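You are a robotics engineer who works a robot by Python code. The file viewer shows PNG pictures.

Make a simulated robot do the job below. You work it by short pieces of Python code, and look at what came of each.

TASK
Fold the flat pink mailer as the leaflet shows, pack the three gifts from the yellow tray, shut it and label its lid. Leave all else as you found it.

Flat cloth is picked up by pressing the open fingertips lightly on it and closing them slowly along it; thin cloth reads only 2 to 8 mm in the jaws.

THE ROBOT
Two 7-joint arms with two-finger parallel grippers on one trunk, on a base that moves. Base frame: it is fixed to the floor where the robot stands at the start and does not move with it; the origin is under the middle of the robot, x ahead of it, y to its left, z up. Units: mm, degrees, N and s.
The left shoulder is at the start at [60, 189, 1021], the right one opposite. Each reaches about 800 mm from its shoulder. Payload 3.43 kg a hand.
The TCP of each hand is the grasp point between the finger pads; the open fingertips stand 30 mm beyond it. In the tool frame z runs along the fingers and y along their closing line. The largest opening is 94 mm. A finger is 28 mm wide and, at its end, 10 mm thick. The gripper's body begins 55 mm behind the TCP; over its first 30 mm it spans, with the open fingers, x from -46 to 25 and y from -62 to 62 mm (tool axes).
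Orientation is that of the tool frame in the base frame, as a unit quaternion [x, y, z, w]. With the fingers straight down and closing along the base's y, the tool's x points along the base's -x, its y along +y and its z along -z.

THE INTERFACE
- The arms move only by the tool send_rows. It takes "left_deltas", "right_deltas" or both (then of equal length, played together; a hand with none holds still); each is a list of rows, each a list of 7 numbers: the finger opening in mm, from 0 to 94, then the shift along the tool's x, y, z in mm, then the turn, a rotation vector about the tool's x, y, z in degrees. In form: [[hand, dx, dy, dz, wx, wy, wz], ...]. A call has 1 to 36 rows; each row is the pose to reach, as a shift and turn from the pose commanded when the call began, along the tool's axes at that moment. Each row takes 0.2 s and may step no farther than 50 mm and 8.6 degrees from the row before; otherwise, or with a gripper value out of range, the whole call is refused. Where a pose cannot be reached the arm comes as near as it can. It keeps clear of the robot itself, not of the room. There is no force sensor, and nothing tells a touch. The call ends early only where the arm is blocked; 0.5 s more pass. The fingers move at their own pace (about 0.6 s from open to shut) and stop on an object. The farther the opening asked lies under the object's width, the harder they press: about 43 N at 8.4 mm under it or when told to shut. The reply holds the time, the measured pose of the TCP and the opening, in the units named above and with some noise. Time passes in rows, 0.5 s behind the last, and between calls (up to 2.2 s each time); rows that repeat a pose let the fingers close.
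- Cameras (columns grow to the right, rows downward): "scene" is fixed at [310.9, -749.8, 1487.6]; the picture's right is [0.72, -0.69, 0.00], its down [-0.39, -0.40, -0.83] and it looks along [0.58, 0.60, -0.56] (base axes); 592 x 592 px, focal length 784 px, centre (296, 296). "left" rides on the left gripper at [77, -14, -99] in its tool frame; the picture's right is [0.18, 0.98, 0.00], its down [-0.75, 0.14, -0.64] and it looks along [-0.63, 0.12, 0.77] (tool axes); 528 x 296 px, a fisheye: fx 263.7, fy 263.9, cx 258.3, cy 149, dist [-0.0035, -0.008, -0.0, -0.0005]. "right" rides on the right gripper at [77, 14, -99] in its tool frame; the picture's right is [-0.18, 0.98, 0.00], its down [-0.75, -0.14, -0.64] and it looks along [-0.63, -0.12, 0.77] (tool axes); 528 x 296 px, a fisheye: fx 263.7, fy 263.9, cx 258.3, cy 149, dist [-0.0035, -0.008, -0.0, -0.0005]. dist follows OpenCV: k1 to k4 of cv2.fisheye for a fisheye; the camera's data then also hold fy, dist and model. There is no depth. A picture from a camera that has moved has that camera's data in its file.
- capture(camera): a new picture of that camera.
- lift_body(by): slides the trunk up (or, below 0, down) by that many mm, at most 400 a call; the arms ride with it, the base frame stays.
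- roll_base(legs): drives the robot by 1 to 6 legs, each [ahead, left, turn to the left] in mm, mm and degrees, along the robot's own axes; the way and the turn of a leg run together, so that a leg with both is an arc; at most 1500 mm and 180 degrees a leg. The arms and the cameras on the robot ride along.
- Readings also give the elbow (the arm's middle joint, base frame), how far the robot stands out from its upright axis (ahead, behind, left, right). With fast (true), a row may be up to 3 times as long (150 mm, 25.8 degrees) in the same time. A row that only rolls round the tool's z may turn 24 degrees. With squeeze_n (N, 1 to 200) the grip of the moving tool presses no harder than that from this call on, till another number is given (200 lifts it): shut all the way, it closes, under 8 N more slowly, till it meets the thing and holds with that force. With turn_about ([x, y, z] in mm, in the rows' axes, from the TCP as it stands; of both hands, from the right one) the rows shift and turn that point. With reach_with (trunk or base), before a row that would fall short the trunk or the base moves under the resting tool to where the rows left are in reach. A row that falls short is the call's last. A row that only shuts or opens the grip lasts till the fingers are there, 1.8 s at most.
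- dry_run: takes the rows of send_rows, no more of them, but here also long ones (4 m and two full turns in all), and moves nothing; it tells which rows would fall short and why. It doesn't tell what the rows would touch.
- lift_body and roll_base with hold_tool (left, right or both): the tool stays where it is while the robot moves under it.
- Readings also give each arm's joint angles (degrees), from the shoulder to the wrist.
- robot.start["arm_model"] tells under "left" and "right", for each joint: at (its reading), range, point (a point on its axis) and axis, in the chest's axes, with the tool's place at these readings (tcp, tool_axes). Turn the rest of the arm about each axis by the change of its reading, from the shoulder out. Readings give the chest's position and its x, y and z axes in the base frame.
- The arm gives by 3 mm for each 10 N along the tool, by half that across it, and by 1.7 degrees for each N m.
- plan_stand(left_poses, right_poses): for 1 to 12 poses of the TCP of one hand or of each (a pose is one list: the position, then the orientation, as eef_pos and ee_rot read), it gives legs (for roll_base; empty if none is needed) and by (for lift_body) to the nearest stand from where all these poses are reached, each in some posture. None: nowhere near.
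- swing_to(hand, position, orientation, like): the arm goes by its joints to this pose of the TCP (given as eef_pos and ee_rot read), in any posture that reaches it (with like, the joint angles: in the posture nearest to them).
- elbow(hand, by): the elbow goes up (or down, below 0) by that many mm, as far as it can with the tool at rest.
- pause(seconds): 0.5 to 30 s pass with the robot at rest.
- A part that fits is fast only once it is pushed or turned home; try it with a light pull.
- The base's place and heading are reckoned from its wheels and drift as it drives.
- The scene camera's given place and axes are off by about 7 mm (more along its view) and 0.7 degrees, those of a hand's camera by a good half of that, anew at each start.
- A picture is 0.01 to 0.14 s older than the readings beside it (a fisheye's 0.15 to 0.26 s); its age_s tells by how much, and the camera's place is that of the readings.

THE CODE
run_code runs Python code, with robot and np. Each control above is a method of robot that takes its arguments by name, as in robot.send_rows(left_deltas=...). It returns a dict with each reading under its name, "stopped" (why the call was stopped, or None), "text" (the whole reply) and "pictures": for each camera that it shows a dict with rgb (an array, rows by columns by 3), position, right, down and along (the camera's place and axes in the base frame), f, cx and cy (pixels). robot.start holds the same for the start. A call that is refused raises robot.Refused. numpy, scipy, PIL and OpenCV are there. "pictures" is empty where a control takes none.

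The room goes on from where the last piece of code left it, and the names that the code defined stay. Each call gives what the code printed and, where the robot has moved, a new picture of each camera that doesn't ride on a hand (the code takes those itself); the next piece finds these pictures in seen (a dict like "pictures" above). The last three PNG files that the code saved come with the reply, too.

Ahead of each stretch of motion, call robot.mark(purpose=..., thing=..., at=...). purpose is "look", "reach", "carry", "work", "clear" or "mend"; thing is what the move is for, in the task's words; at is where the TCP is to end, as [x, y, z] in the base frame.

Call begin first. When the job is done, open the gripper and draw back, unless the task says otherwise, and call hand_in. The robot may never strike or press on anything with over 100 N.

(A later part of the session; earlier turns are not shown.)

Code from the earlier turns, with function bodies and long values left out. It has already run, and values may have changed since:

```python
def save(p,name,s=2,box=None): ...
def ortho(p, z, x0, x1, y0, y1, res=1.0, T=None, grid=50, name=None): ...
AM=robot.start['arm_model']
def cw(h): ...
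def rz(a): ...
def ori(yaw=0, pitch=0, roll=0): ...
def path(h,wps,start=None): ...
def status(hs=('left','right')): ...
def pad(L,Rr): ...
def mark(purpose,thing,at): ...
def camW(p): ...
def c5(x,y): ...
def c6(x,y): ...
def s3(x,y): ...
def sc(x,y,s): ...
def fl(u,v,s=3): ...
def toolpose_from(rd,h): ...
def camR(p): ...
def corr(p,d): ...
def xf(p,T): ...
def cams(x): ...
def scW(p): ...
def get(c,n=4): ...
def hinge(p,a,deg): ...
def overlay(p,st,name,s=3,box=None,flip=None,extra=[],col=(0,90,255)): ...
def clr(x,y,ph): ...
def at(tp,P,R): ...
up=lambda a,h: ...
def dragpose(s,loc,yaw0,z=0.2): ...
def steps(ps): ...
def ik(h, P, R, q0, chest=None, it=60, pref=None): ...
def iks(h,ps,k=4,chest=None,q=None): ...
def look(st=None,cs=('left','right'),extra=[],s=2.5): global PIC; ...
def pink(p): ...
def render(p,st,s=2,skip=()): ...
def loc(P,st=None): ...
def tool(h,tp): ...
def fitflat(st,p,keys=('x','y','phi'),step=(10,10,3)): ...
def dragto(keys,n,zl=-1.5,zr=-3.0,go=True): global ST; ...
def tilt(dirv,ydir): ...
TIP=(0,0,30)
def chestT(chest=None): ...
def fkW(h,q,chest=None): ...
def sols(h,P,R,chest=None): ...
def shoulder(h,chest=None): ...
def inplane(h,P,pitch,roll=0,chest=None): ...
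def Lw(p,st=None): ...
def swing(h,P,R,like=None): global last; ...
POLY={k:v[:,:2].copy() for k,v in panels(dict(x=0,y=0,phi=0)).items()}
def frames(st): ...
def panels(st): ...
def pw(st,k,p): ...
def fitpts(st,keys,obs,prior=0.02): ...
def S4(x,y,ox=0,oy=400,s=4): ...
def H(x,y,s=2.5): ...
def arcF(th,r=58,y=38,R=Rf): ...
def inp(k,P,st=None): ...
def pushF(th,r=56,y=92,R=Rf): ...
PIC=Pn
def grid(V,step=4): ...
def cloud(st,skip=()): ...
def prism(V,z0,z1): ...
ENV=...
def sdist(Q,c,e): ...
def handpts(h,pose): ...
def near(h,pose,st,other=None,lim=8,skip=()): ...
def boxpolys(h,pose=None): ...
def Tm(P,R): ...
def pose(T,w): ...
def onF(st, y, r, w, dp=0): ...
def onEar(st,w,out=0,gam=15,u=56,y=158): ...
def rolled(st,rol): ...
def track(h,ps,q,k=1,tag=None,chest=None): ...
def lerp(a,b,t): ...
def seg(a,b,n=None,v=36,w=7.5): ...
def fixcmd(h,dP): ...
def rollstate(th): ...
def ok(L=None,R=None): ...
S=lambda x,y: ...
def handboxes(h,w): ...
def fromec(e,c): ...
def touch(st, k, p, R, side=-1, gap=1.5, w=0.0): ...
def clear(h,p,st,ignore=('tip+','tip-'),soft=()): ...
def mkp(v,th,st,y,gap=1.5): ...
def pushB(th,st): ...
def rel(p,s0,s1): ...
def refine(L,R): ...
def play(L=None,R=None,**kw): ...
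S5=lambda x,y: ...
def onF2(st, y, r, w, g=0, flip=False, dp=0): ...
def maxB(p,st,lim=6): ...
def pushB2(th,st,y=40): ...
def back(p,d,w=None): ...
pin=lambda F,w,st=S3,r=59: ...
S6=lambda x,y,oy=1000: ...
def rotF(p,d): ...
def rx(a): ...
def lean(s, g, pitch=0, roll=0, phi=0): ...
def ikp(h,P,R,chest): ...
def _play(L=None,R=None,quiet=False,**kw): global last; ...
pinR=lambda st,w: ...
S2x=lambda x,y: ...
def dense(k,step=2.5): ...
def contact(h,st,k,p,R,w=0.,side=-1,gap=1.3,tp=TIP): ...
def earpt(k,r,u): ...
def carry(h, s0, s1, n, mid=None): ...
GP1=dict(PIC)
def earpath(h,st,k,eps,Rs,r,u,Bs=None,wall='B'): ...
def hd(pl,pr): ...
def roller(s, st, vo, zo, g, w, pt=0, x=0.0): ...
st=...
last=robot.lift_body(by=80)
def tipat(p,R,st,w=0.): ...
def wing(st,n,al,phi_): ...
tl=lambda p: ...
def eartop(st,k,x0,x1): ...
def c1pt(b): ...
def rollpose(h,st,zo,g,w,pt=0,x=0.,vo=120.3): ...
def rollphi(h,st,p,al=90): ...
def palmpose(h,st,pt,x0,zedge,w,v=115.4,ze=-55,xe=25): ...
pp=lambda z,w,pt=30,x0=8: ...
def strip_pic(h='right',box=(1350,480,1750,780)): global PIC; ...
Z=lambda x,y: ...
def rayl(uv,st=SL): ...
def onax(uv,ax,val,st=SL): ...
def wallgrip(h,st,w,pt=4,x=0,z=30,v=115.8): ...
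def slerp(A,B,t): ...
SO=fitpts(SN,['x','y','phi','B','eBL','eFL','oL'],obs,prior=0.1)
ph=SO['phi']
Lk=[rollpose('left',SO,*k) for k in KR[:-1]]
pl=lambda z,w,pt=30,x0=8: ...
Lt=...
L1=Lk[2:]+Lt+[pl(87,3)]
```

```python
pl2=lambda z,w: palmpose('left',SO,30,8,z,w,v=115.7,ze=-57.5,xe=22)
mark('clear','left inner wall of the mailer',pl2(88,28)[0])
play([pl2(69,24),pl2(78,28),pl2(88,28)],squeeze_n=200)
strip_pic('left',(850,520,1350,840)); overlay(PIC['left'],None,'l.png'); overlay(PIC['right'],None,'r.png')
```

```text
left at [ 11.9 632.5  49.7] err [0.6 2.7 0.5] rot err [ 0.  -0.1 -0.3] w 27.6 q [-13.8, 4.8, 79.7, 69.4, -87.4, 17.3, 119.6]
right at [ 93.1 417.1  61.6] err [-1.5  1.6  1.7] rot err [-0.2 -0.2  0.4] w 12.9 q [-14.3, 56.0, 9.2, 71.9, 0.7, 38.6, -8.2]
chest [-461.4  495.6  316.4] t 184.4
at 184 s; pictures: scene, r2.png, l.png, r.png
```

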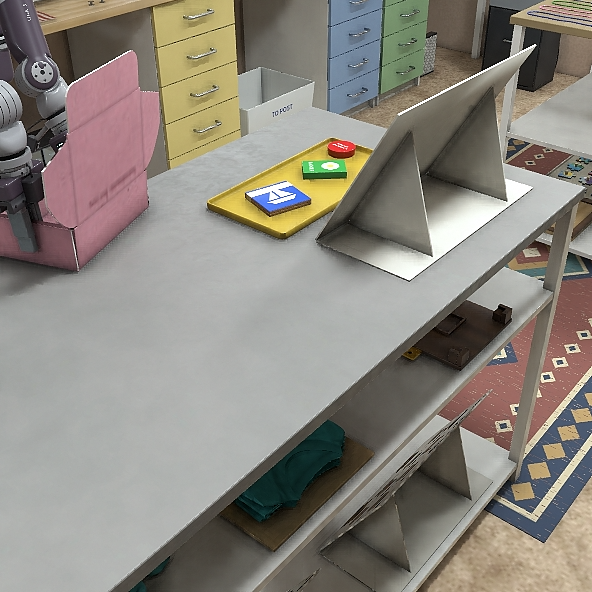

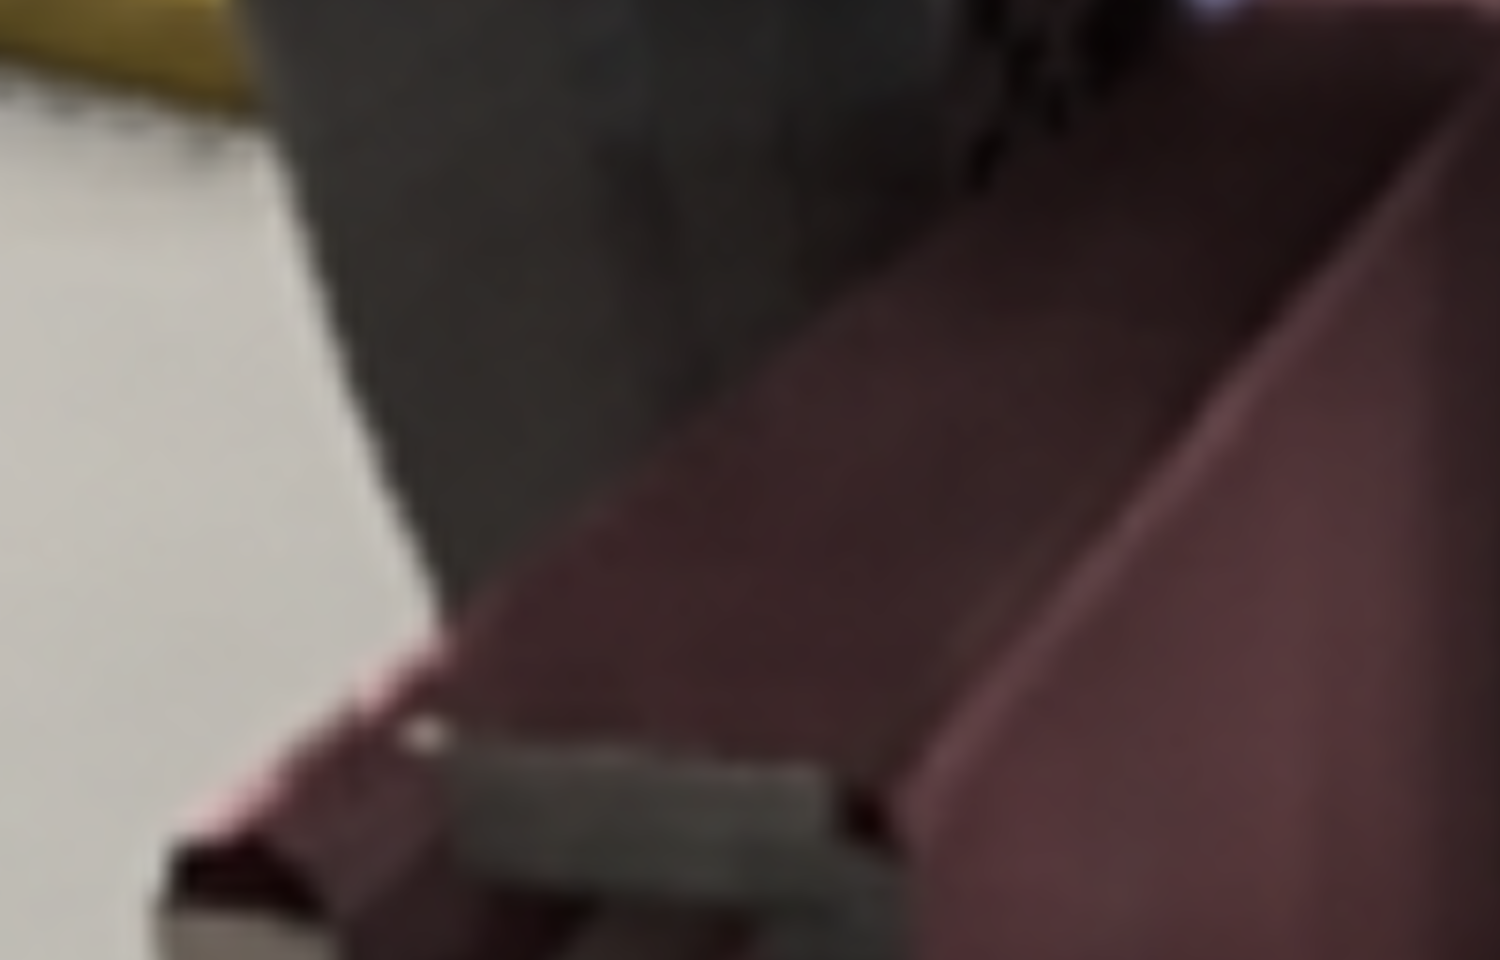

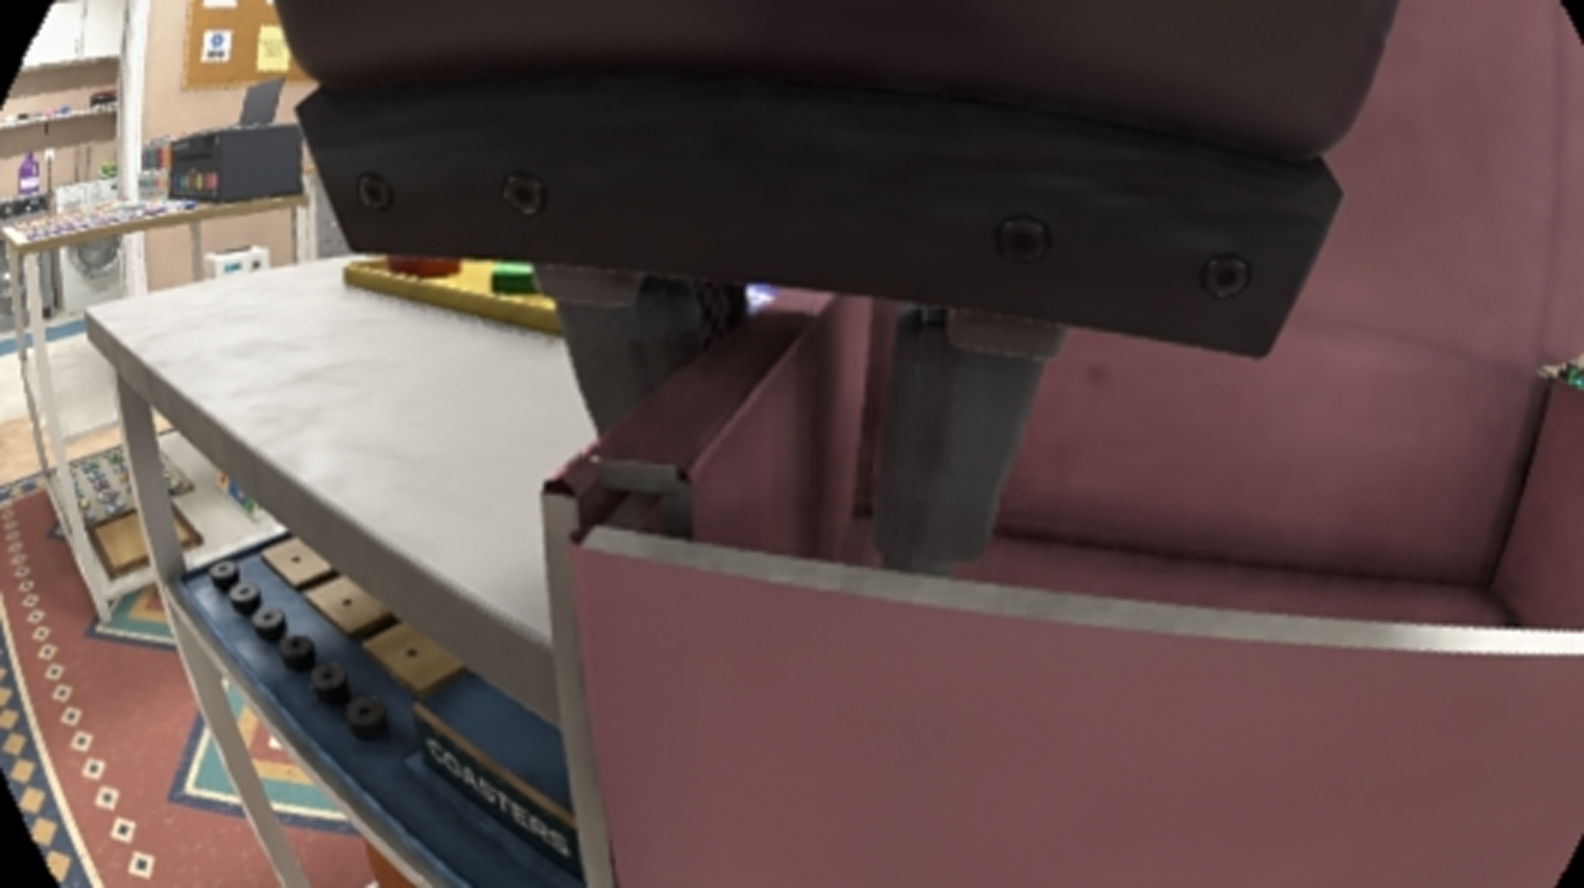

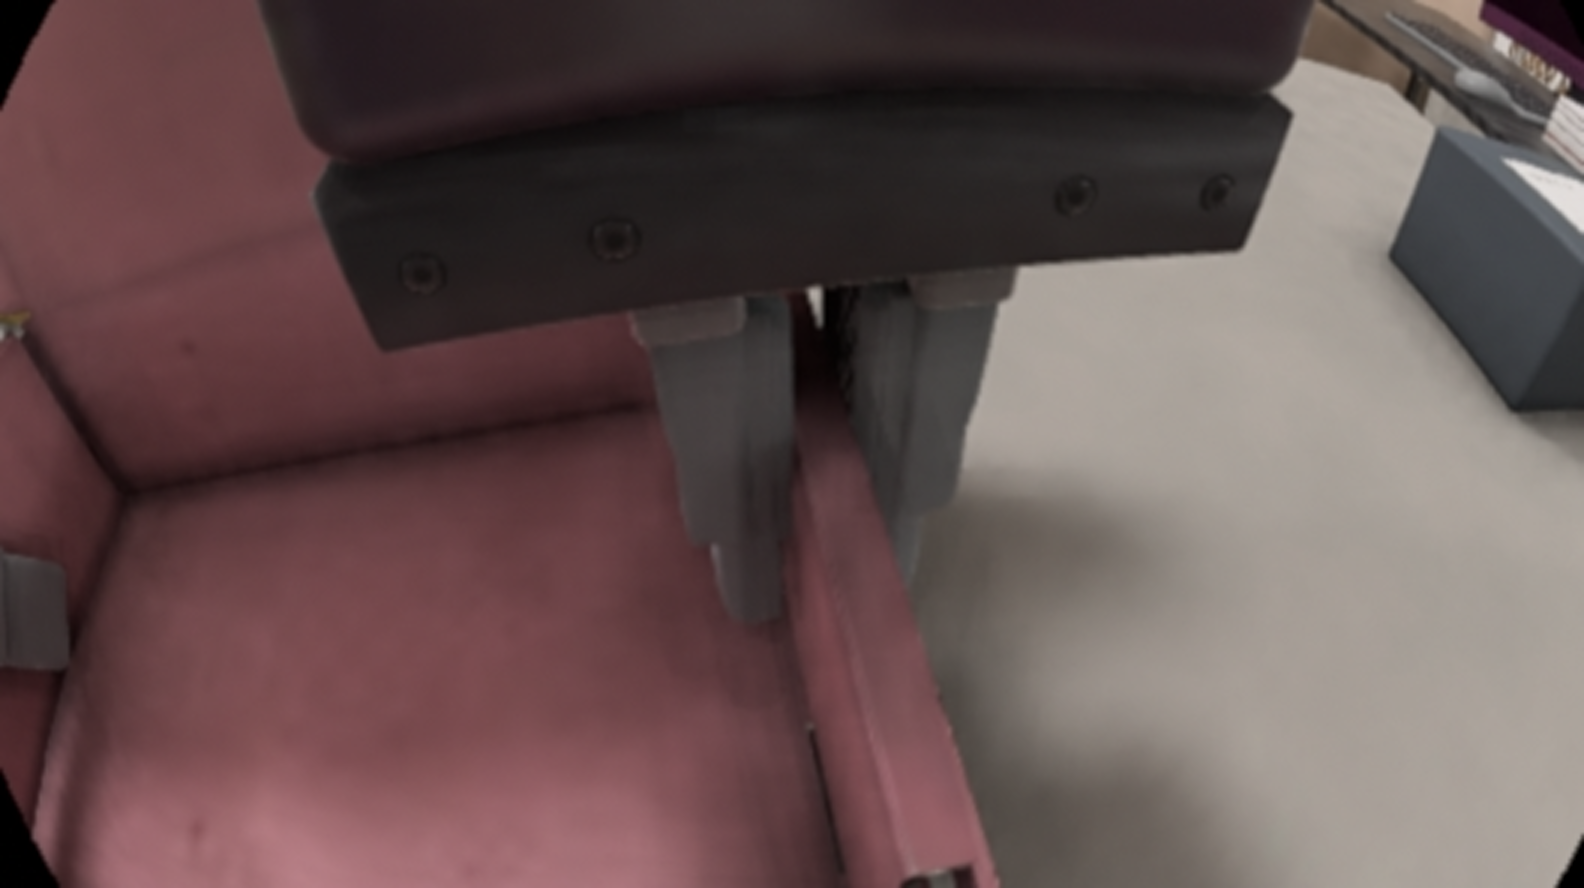

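```python
print(st)
status()
look(st)
```

```text
{'x': 60, 'y': 455, 'phi': -20, 'z': 1.8, 'F': 66, 'B': 56, 'eFL': 82, 'eBL': 82}
left at [ 11.9 632.5  49.7] err [0.6 2.7 0.5] rot err [ 0.  -0.1 -0.3] w 27.6 q [-13.8, 4.8, 79.7, 69.4, -87.4, 17.3, 119.6]
right at [ 93.1 417.1  61.6] err [-1.5  1.6  1.7] rot err [-0.2 -0.2  0.4] w 12.9 q [-14.3, 56.0, 9.2, 71.9, 0.7, 38.6, -8.2]
chest [-461.4  495.6  316.4] t 184.4
at 184 s; pictures: l.png, r.png
```

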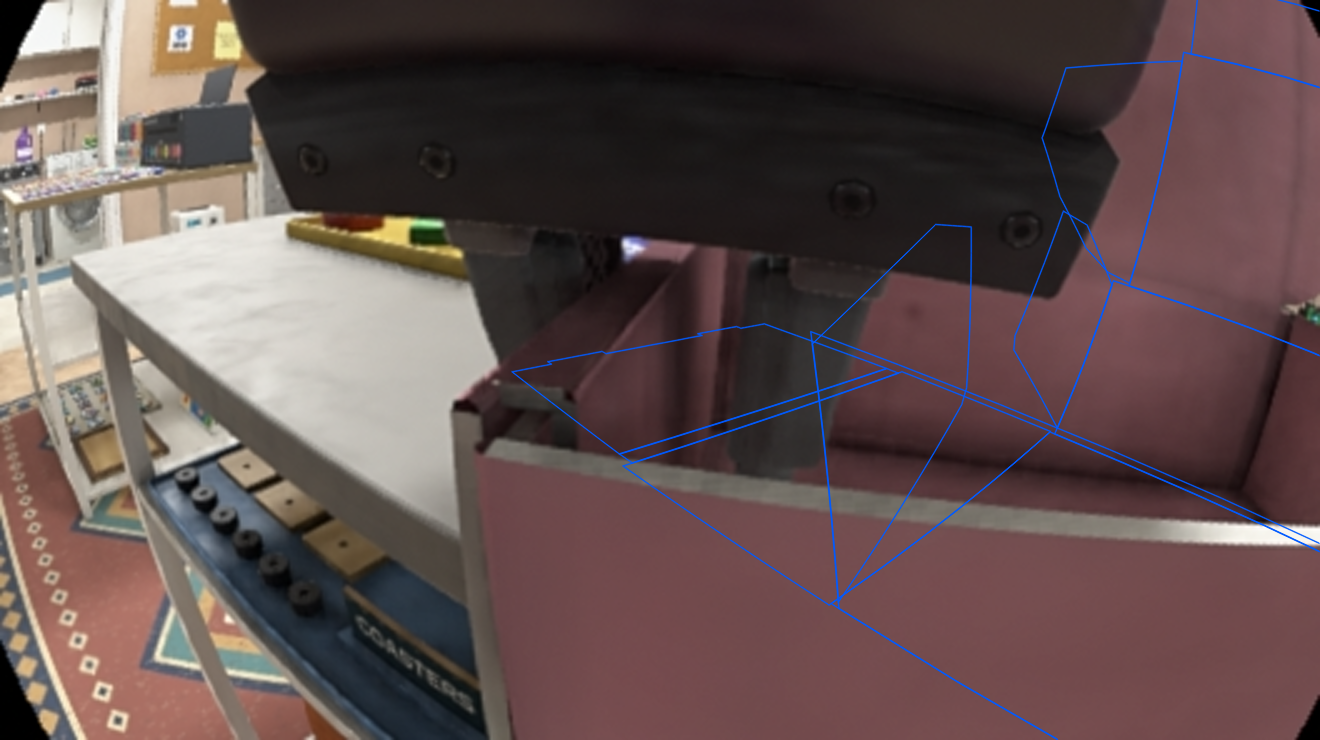

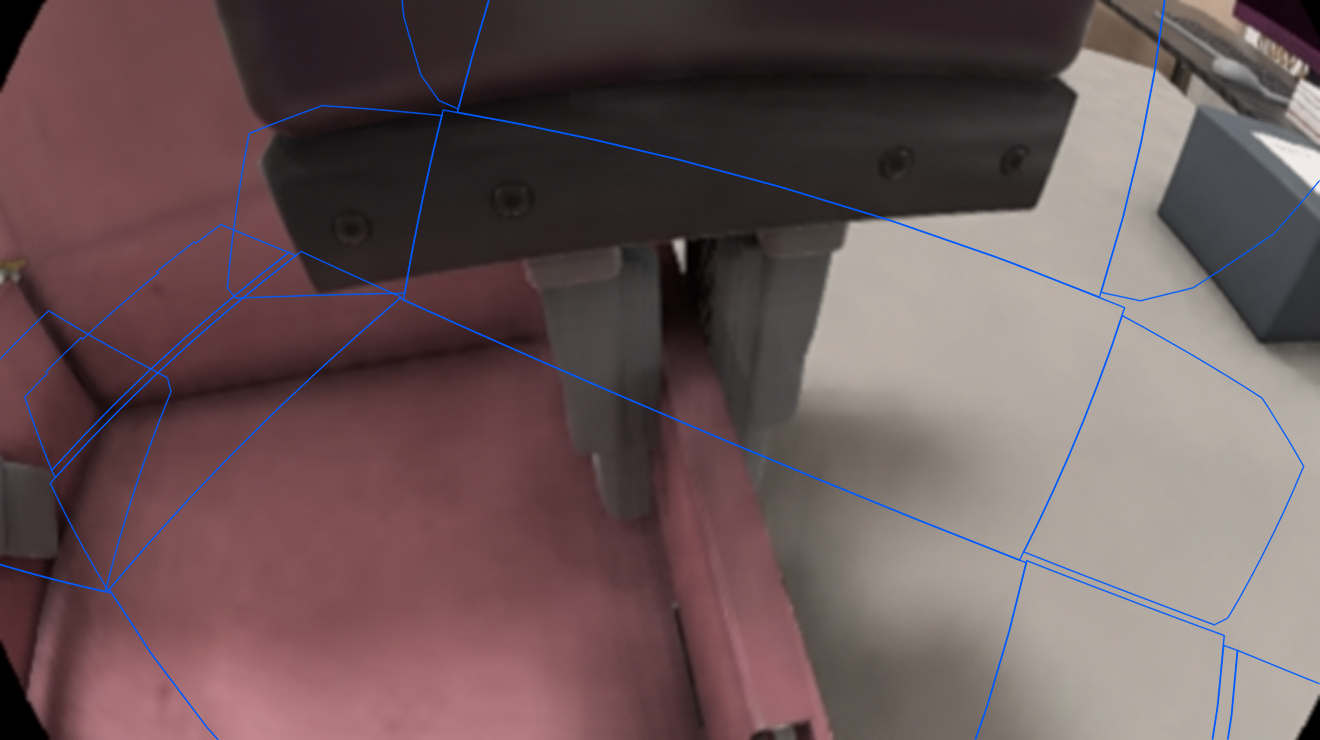

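```python
S0=wing(SO,'L',90,180)
print(S0)
print(ENV)
print(POLY.keys())
for k in ['lid','tuck','dL','dR','F','B']: print(k,np.round(POLY[k],1).tolist())
print(TIP)
look(S0,['scene','left','right'])
```

```text
{'x': 59.3, 'y': 524.3, 'phi': 21.0, 'z': 1.8, 'F': 86, 'rol': 0, 'pit': 0, 'B': 86.0, 'lid': -2, 'oL': 90, 'oR': 90, 'eBR': 90, 'dR': 0, 'eBL': 80.9, 'eFL': 89.9, 'eFR': 90, 'sR': 90.0, 'iR': 90.0, 'sL': 90.0, 'iL': 90.0}
{'disp': array([[219. , 121.3,   1. ],
       [219. , 127.3,   1. ],
       [219. , 133.3,   1. ],
       ...,
       [232.1,  47.4,  75. ],
       [232.5,  45.3,  75. ],
       [232.9,  43.3,  75. ]], shape=(1605, 3)), 'label': array([[182. , 126. ,  72. ],
       [188. , 102. ,  72. ],
       [188. , 108. ,  72. ],
       ...,
       [305. ,  77.1,  76. ],
       [307. ,  77.6,  76. ],
       [309. ,  78. ,  76. ]], shape=(1260, 3)), 'tray': array([[172., 727.,   1.],
       [172., 733.,   1.],
       [172., 739.,   1.],
       ...,
       [172., 731.,  16.],
       [172., 729.,  16.],
       [172., 727.,  16.]], shape=(8202, 3)), 'gifts': array([[195., 780.,  16.],
       [195., 786.,  16.],
       [195., 792.,  16.],
       ...,
       [195., 784.,  26.],
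       [195., 782.,  26.],
       [195., 780.,  26.]], shape=(4734, 3))}
dict_keys(['base', 'F', 'B', 'lid', 'tuck', 'eFL', 'eBL', 'oL', 'sL', 'iL', 'dL', 'eFR', 'eBR', 'oR', 'sR', 'iR', 'dR'])
lid [[153.7, -108.5], [153.7, 108.5], [307.5, 108.5], [307.5, -108.5]]
tuck [[307.5, -104.0], [307.5, 104.0], [359.0, 104.0], [371.0, 99.0], [376.5, 86.0], [376.5, -86.0], [371.0, -99.0], [359.0, -104.0]]
dL [[155.0, 108.5], [157.0, 120.0], [166.0, 134.0], [190.0, 155.0], [224.0, 175.0], [278.0, 175.0], [300.0, 108.5]]
dR [[155.0, -108.5], [157.0, -120.0], [166.0, -134.0], [190.0, -155.0], [224.0, -175.0], [278.0, -175.0], [300.0, -108.5]]
F [[-78.8, -116.2], [-78.8, 116.2], [-153.7, 116.2], [-153.7, 11.0], [-146.0, 8.0], [-143.0, 0.0], [-146.0, -8.0], [-153.7, -11.0], [-153.7, -116.2]]
B [[78.8, -116.2], [78.8, 116.2], [153.7, 116.2], [153.7, -116.2]]
(0, 0, 30)
at 184 s; pictures: s.png, l.png, r.png
```

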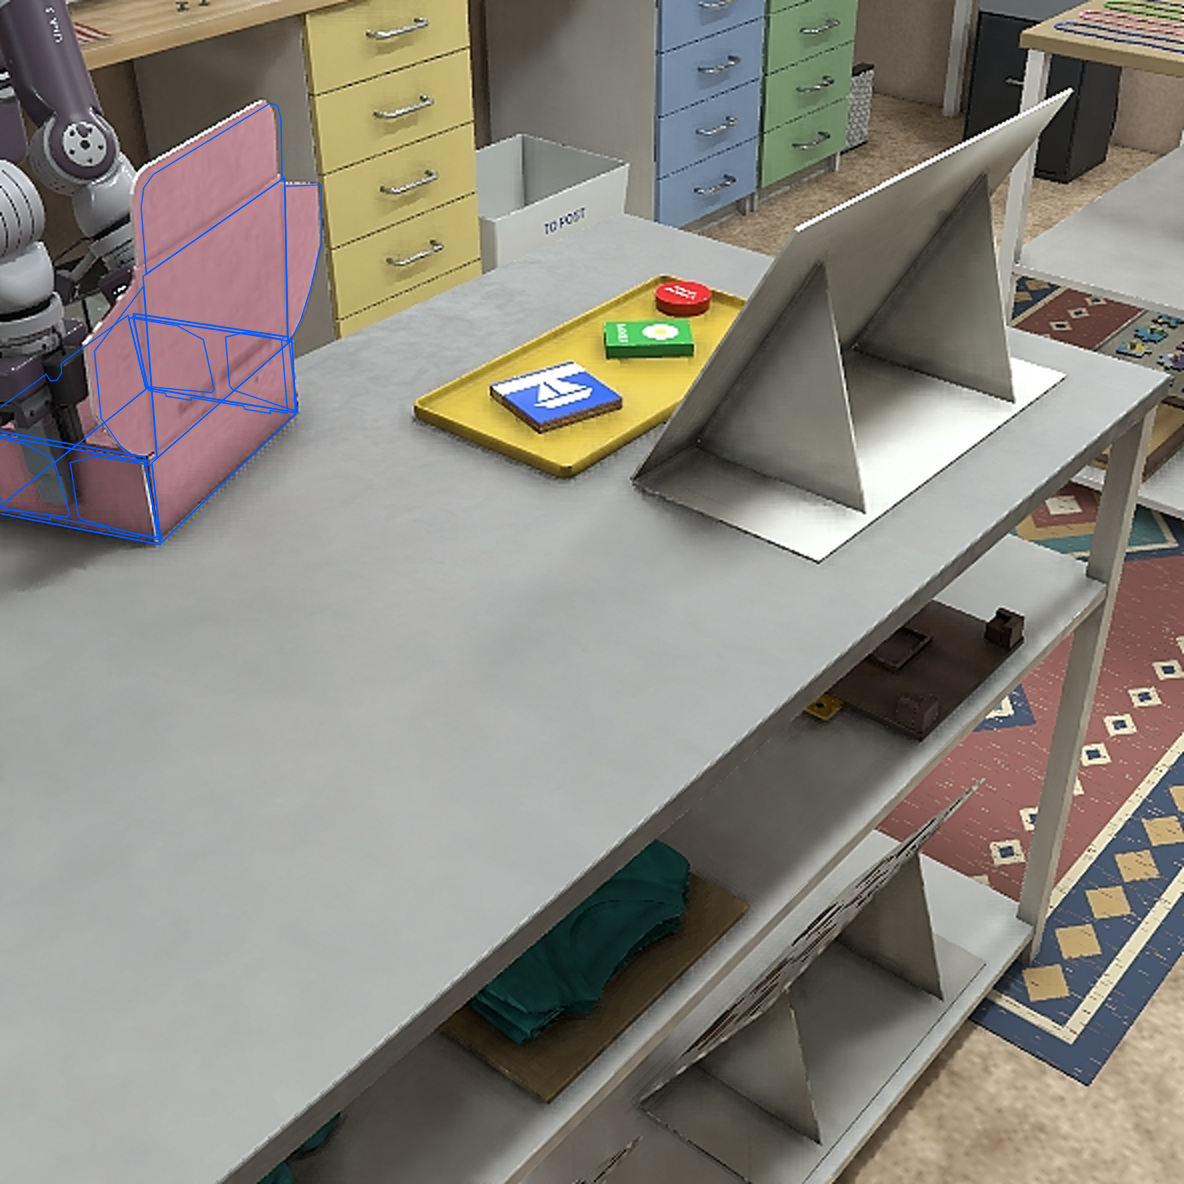

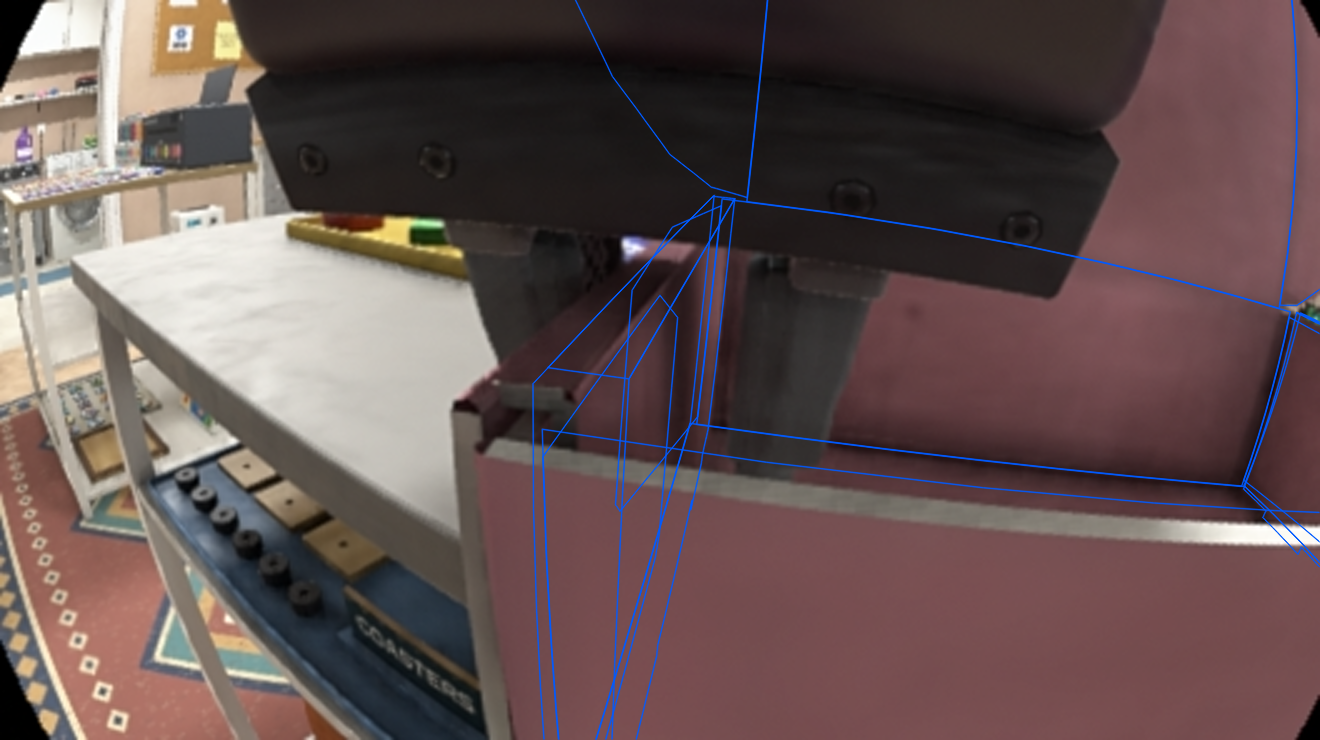

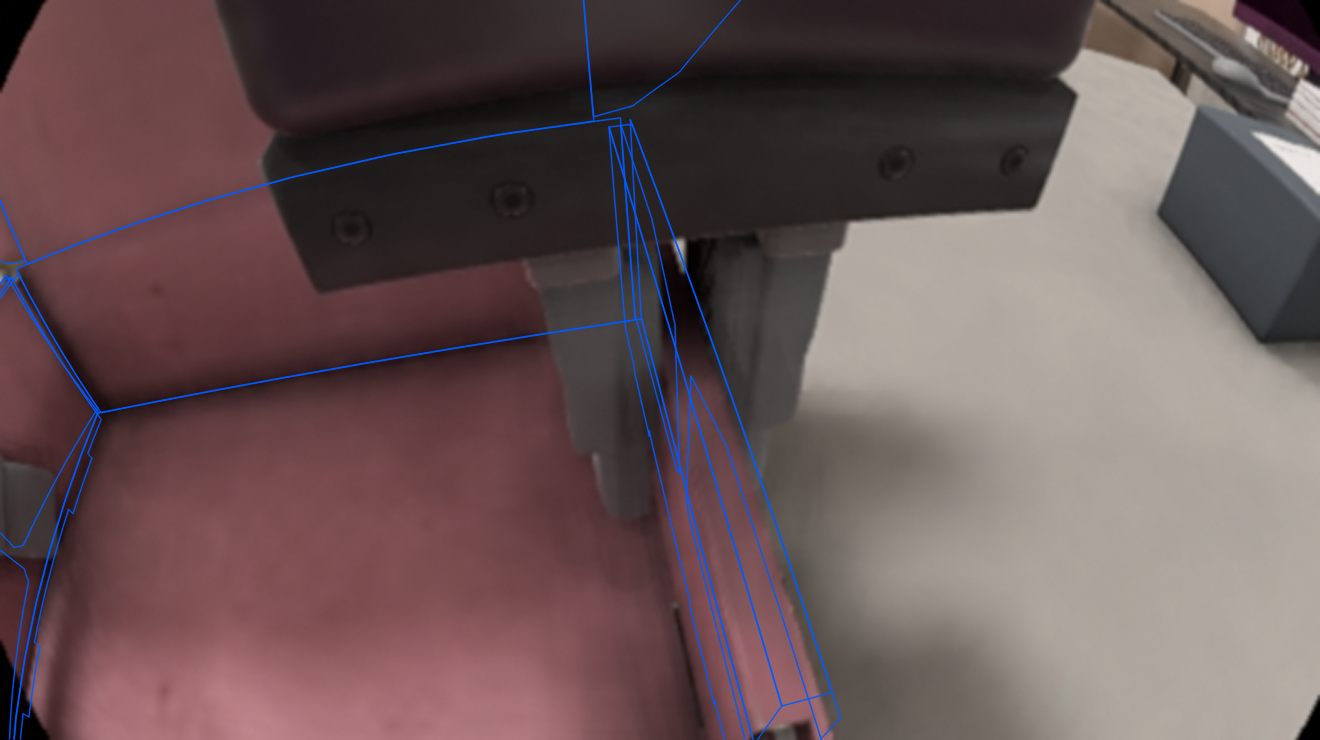

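```python
print(last['text'])
c,Rc=chestT()
for h in('left','right'):
    print(h,[ (c+Rc@np.array(p)).round() for p in AM[h]['point']][:3])
    print(np.array(AM[h]['point']).round(),np.array(AM[h]['tcp']).round())
p=PIC['scene']
save(p,'a.png',s=7,box=(200,125,385,245))
ortho(p,18,150,400,720,1140,res=0.4,name='b.png')
ortho(GP1['left'],18,150,400,720,1140,res=0.4,name='c.png')
```

```text
time: 184.4
left_eef_pos: [945.7, 418.5, 849.7]
left_ee_rot: [0.52, 0.814, -0.14, 0.219]
left_width: 27.6
left_joint angles: [-13.8, 4.8, 79.7, 69.4, -87.4, 17.3, 119.6]
left_elbow: [933.2, 662.5, 1254.0]
right_eef_pos: [736.8, 321.7, 861.6]
right_ee_rot: [0.54, 0.841, -0.021, 0.029]
right_width: 12.9
right_joint angles: [-14.3, 56.0, 9.2, 71.9, 0.7, 38.6, -8.2]
right_elbow: [673.1, 537.5, 1240.7]
left joints allow a turn about the tool's z of: [340.0, -70.0]
trunk travel left (down, up): [-692.0, 298.0]
robot x, y, heading: [776.1, 884.3, -87.6]
stands out: [605.0, 259.0, 268.0, 268.0]
chest position: [774.5, 880.5, 1116.4]
chest axes: [[0.0441, -0.999, -0.0021], [0.999, 0.0441, -0.0002], [0.0003, -0.0021, 1.0]]
left [array([-397.,  683.,  217.]), array([-397.,  683.,  317.]), array([-377.,  678.,  474.])]
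[[  59.  189. -100.]
 [  59.  189.    0.]
 [  78.  185.  158.]
 [ 172.  165.  290.]
 [ 258.  147.  260.]
 [ 394.  118.  140.]
 [ 395.  118.   70.]] [395. 118. -66.]
right [array([-408.,  305.,  217.]), array([-408.,  305.,  317.]), array([-429.,  302.,  474.])]
[[  59. -189. -100.]
 [  59. -189.    0.]
 [  38. -193.  158.]
 [  83. -184.  314.]
 [ 172. -166.  292.]
 [ 320. -138.  186.]
 [ 320. -138.  116.]] [ 320. -138.  -19.]
at 184 s; pictures: a.png, b.png, c.png
```

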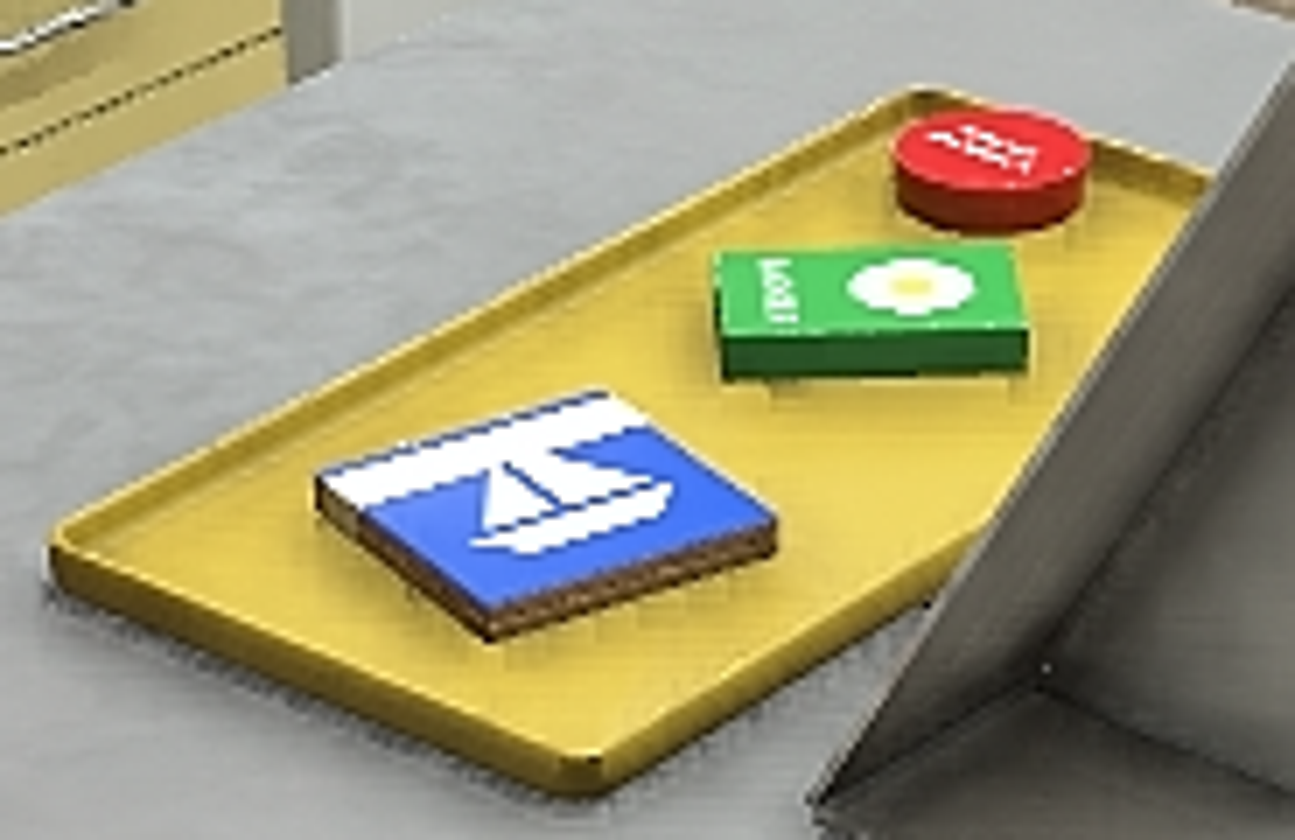

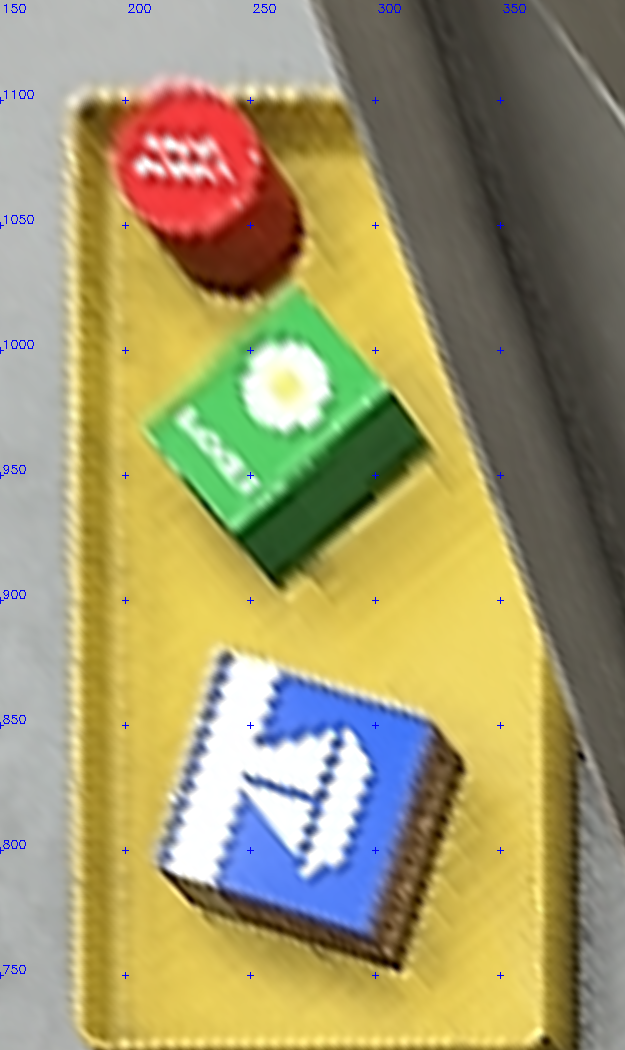

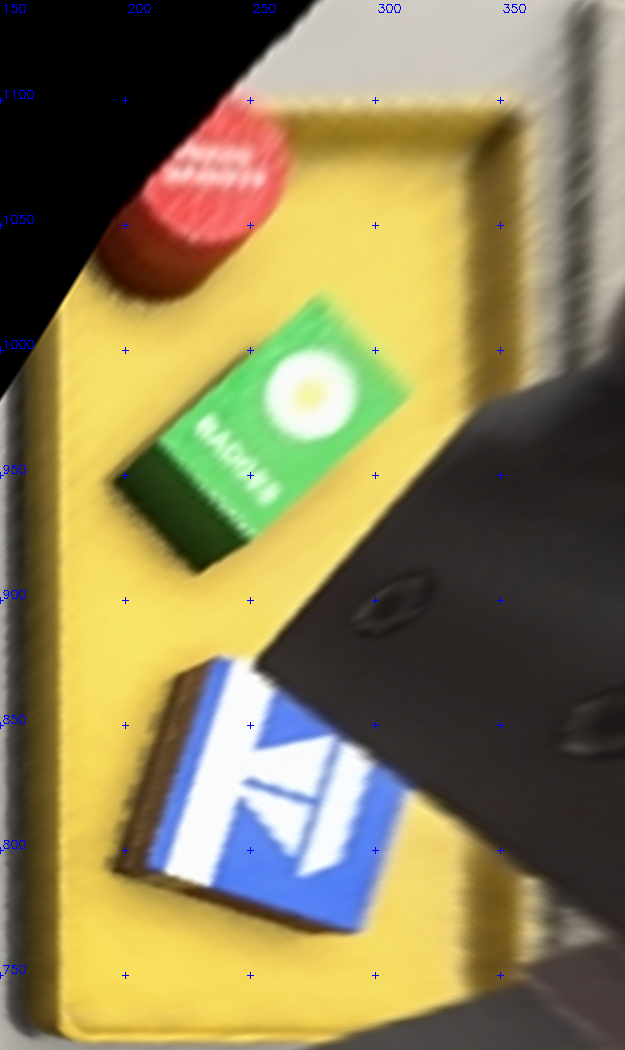

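```python
SB=dict(S0); SB.update(x=150,y=575,phi=0,F=90,B=90,lid=0,eBL=90,eFL=90,dL=0,dR=0,tuck=0)
CRN=(-14,0,30)
def flap_pose(h,st,al,r=48,u=50,g=45,pt=0,w=50):
    # the front finger's inner corner rides on the flap at (u,r)
    s=1 if h=='left' else -1; k='dL' if s>0 else 'dR'; st=dict(st); st[k]=al
    R=lean(s,g,pt,s*90,st['phi']); f=-np.sign((R.T@rz(st['phi'])[:,0])[1])   # tool y sign that points to the front
    tp=(-14,f*(w/2+(10 if al<90 else 0)),30)
    return (at(tp,pw(st,k,(153.7+u,s*(108.5+r),-1.5)),R),R,w)
def test(ch,SB):
    print('== chest',ch)
    q0={'left':np.array([0,25,20,90,0,35,0.]),'right':np.array([0,25,20,90,0,35,0.])}
    def t(n,h,p):
        q,e=ik(h,p[0],p[1],q0[h],ch); q0[h]=q if e<1 else q0[h]
        print(f'{n:10s}',h[0],np.round(p[0]),q.round(),round(e,1))
    t('coaster','left',(np.array([266,822,35.]),ori(-17,0,0)))
    t('pack','left',(np.array([256,977,35.]),ori(42.6,3,0)))
    t('tin','left',(np.array([230,1065,35.]),ori(30,10,0)))
    t('over','left',(Lw((0,100,135),SB),ori(0,5,0)))
    t('putC','left',(Lw((10,-42,35),SB),ori(0,0,0)))
    t('putP','left',(Lw((-25,53,35),SB),ori(90,3,0)))
    t('putT','left',(Lw((40,55,35),SB),ori(0,10,0)))
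    for h in('left','right'):
        for al in(0,60,120,170): t('flap%d'%al,h,flap_pose(h,SB,al))
    for th,ta in((0,0),(0,60),(0,110),(30,110),(65,105)):
        s=dict(SB,lid=th,tuck=ta); R=lean(1,30,10,90); t(f'tuck{th},{ta}','left',(at(TIP,pw(s,'tuck',(307.5+45,30,0)),R),R))
    R=lean(-1,45,0,-90); t('back','right',(at(TIP,Lw((90,-80,40),SB),R),R))
    for pt in(45,60,75,90):
        R=ori(-12,pt,0); P=at(TIP,(205,92,74),R); print('label',pt,[q.round() for q in sols('right',P,R,ch)])
for ch in((-320,610,317),(-320,610,400)): test(ch,SB)
```

```text
== chest (-320, 610, 317)
coaster    l [266. 822.  35.] [  4.  59.  20.  54.  -0.  48. -20.] 0.0
pack       l [256. 977.  35.] [21. 59. 24. 44. -2. 49. 25.] 0.0
tin        l [ 230. 1065.   35.] [30. 55. 30. 46. -0. 39.  1.] 0.0
over       l [150. 675. 135.] [-16.  24.  29.  89.  -3.  33.  20.] 0.0
putC       l [160. 533.  35.] [-31.  52.  25.  62.  -0.  41.  32.] 0.0
putP       l [125. 628.  35.] [-24.  39.  31.  82.  -6.  30. 120.] 0.0
putT       l [190. 630.  35.] [-21.  45.  26.  78. -10.  22.  31.] 0.0
flap0      l [265. 763. 138.] [  14.   57.   15.   55. -133.  -72.   55.] 0.0
flap60     l [223. 740. 138.] [  12.   45.   24.   67. -130.  -65.   49.] 0.0
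flap120    l [211. 692. 138.] [   7.   41.   26.   72. -126.  -60.   49.] 0.0
flap170    l [244. 668. 138.] [   3.   47.   24.   62. -127.  -62.   56.] 0.0
flap0      r [265. 387. 138.] [  15.   63.  -12.   86.   50.   55. -136.] 57.2
flap60     r [223. 410. 138.] [  14.   60.  -12.   95.   51.   55. -140.] 40.2
flap120    r [211. 458. 138.] [  10.   59.  -12.   97.   54.   55. -139.] 26.0
flap170    r [244. 482. 138.] [   6.   62.  -12.   90.   54.   55. -134.] 29.7
tuck0,0    l [224. 620. 301.] [  -8.   23.   17.   76. -145.  -53.   84.] 0.0
tuck0,60   l [185. 620. 279.] [  -9.   18.   17.   89. -141.  -46.   78.] 0.0
tuck0,110  l [181. 620. 241.] [  -9.   21.   17.   93. -136.  -40.   71.] 0.0
tuck30,110 l [118. 620. 201.] [ -11.   16.   20.  110. -120.  -31.   54.] 0.0
tuck65,105 l [ 76. 620. 123.] [-13.  18.  32. 113. -87. -26.  18.] 0.0
back       r [240. 474.  61.] [   8.   73.  -12.   83.   55.   55. -139.] 19.9
label 45 [array([ 42.,  42.,  25.,  84., -62., -25.,  36.]), array([  42.,   33.,   46.,   68.,  107.,   23., -132.])]
label 60 [array([ 45.,  46.,  29.,  87., -43., -46.,  15.]), array([  45.,   41.,   38.,   80.,  135.,   44., -163.])]
label 75 [array([ 47.,  53.,  32.,  84., -39., -66.,   7.]), array([  47.,   34.,   76.,   44.,  136.,   55., -161.])]
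label 90 [array([ 47.,  63.,  34.,  75., -37., -83.,   5.])]
== chest (-320, 610, 400)
coaster    l [266. 822.  35.] [  4.  72.  20.  44.  -0.  44. -20.] 0.0
pack       l [256. 977.  35.] [21. 73. 26. 32. -2. 47. 25.] 0.0
tin        l [ 230. 1065.   35.] [30. 68. 34. 30. -0. 38.  1.] 0.0
over       l [150. 675. 135.] [-16.  32.  37.  82.  -4.  24.  21.] 0.0
putC       l [160. 533.  35.] [-31.  63.  28.  51.  -0.  38.  32.] 0.0
putP       l [125. 628.  35.] [-24.  50.  38.  69.  -7.  25. 121.] 0.0
putT       l [190. 630.  35.] [-20.  56.  30.  67. -13.  17.  34.] 0.0
flap0      l [265. 763. 138.] [  14.   68.   18.   46. -132.  -69.   51.] 0.0
flap60     l [223. 740. 138.] [  12.   55.   30.   57. -128.  -62.   44.] 0.0
flap120    l [211. 692. 138.] [   7.   51.   32.   62. -123.  -57.   43.] 0.0
flap170    l [244. 668. 138.] [   3.   57.   29.   52. -125.  -59.   51.] 0.0
flap0      r [265. 387. 138.] [  15.   76.  -12.   77.   50.   55. -139.] 46.1
flap60     r [223. 410. 138.] [  15.   72.  -12.   86.   52.   55. -144.] 27.7
flap120    r [211. 458. 138.] [  11.   60.   17.   66. -128.  -62.   41.] 0.0
flap170    r [244. 482. 138.] [   7.   63.   22.   51. -129.  -65.   50.] 0.0
tuck0,0    l [224. 620. 301.] [  -8.   27.   23.   79. -138.  -43.   73.] 0.0
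tuck0,60   l [185. 620. 279.] [  -9.   24.   23.   91. -130.  -36.   64.] 0.0
tuck0,110  l [181. 620. 241.] [  -9.   28.   23.   93. -123.  -33.   55.] 0.0
tuck30,110 l [118. 620. 201.] [-11.  23.  30. 104. -99. -27.  29.] 0.0
tuck65,105 l [ 76. 620. 123.] [-13.  30.  39. 104. -66. -28.  -5.] 0.0
back       r [240. 474.  61.] [   8.   75.   27.   34. -130.  -65.   49.] 0.0
label 45 [array([ 42.,  54.,  30.,  74., -52., -28.,  26.]), array([  42.,   45.,   52.,   55.,  117.,   25., -143.])]
label 60 [array([ 45.,  59.,  32.,  75., -41., -49.,  11.]), array([  45.,   56.,   39.,   69.,  138.,   47., -168.])]
label 75 [array([ 47.,  68.,  34.,  69., -38., -67.,   6.]), array([  47.,   54.,   77.,   23.,  136.,   55., -161.])]
label 90 [array([ 47.,  80.,  33.,  57., -37., -82.,   6.])]
at 184 s; pictures: none, as the robot has not moved
```

```python
P0,R0,w0=cw('left')
Lp=path('left',[(P0+[-4,-1.5,35],lean(1,0,24,0,21),32,2),(P0+[-10,-2,75],lean(1,0,16,0,20),36,2),((-8,700,135),ori(12,9,0),70),((50,805,130),ori(0,5,0),94)])
for p in Lp: print(p[0].round(),near('left',p,S0,cw('right'),lim=12))
iks('left',Lp,2)
print(ok(Lp))
for t in np.linspace(0,1,8):
    p=(Lp[-1][0]+np.array([136,105,0])*t,Lp[-1][1],94); print(p[0].round(),near('left',p,S0,cw('right'),lim=30))
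```

```text
[  9. 629.  67.] tip+/eBL:3 fin+/eBL:12 fin-/sL:11 tip-/iL:11 fin-/iL:11
[  7. 628.  84.] tip+/eBL:4
[  4. 628. 104.] 
[  1. 628. 124.] 
[ -2. 652. 128.] 
[ -5. 676. 131.] 
[ -8. 700. 135.] 
[  6. 726. 134.] 
[ 21. 752. 132.] 
[ 36. 779. 131.] 
[ 50. 805. 130.] 
left 1 [  7. 628.  84.] [-13.  23.  36. 102. -93.  14. 126.] 0.0
left 3 [  1. 628. 124.] [-10.  30.   9. 116. -38.  14.  69.] 0.0
left 5 [ -5. 676. 131.] [ -1.  27.  12. 114. -13.  16.  29.] 0.0
left 7 [  6. 726. 134.] [  8.  28.  14. 107.  -1.  23.   4.] 0.0
left 9 [ 36. 779. 131.] [ 15.  33.  16.  93.   2.  32. -11.] 0.0
left 10 [ 50. 805. 130.] [ 18.  36.  17.  85.   2.  37. -18.] 0.0
True
[ 50. 805. 130.] fin-/dL:29 body/dL:26
[ 69. 820. 130.] 
[ 89. 835. 130.] 
[108. 850. 130.] 
[128. 865. 130.] 
[147. 880. 130.] 
[167. 895. 130.] 
[186. 910. 130.]
at 184 s; pictures: scene
```

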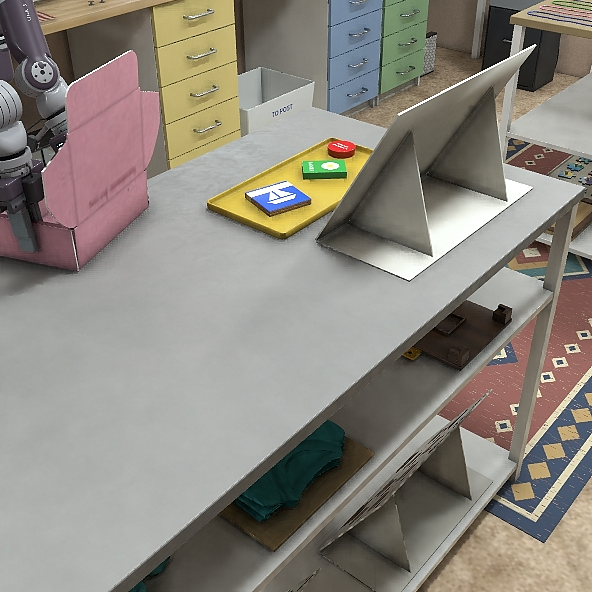

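```python
S0['eBL']=90
Lp=path('left',[(P0+[-3,-1,35],lean(1,0,22,0,21),32,2),(P0+[-6,0,72],lean(1,0,12,0,20),36,2),((-6,700,133),ori(12,6,0),70),((48,808,130),ori(0,4,0),94)])
w=[near('left',p,S0,cw('right'),lim=6) for p in Lp]; print(w)
if not any(w) and ok(Lp):
    mark('clear','pink mailer',Lp[-1][0]); play(Lp)
look(S0,['left','right'])
```

```text
['', '', '', '', '', '', '', '', '', '', '']
left at [ 50.3 806.7 134. ] err [ 2.3 -1.3  4. ] rot err [-0.2 -0.4  0. ] w 93.4 q [17.9, 44.3, -0.5, 95.4, 2.1, 36.6, -18.0]
right at [ 93.  417.4  61.6] err [-1.6  1.9  1.7] rot err [-0.2 -0.2  0.4] w 12.9 q [-14.3, 55.9, 9.3, 72.1, 0.7, 38.5, -8.1]
chest [-461.1  496.1  316.4] t 187.2
at 187 s; pictures: scene, l.png, r.png
```

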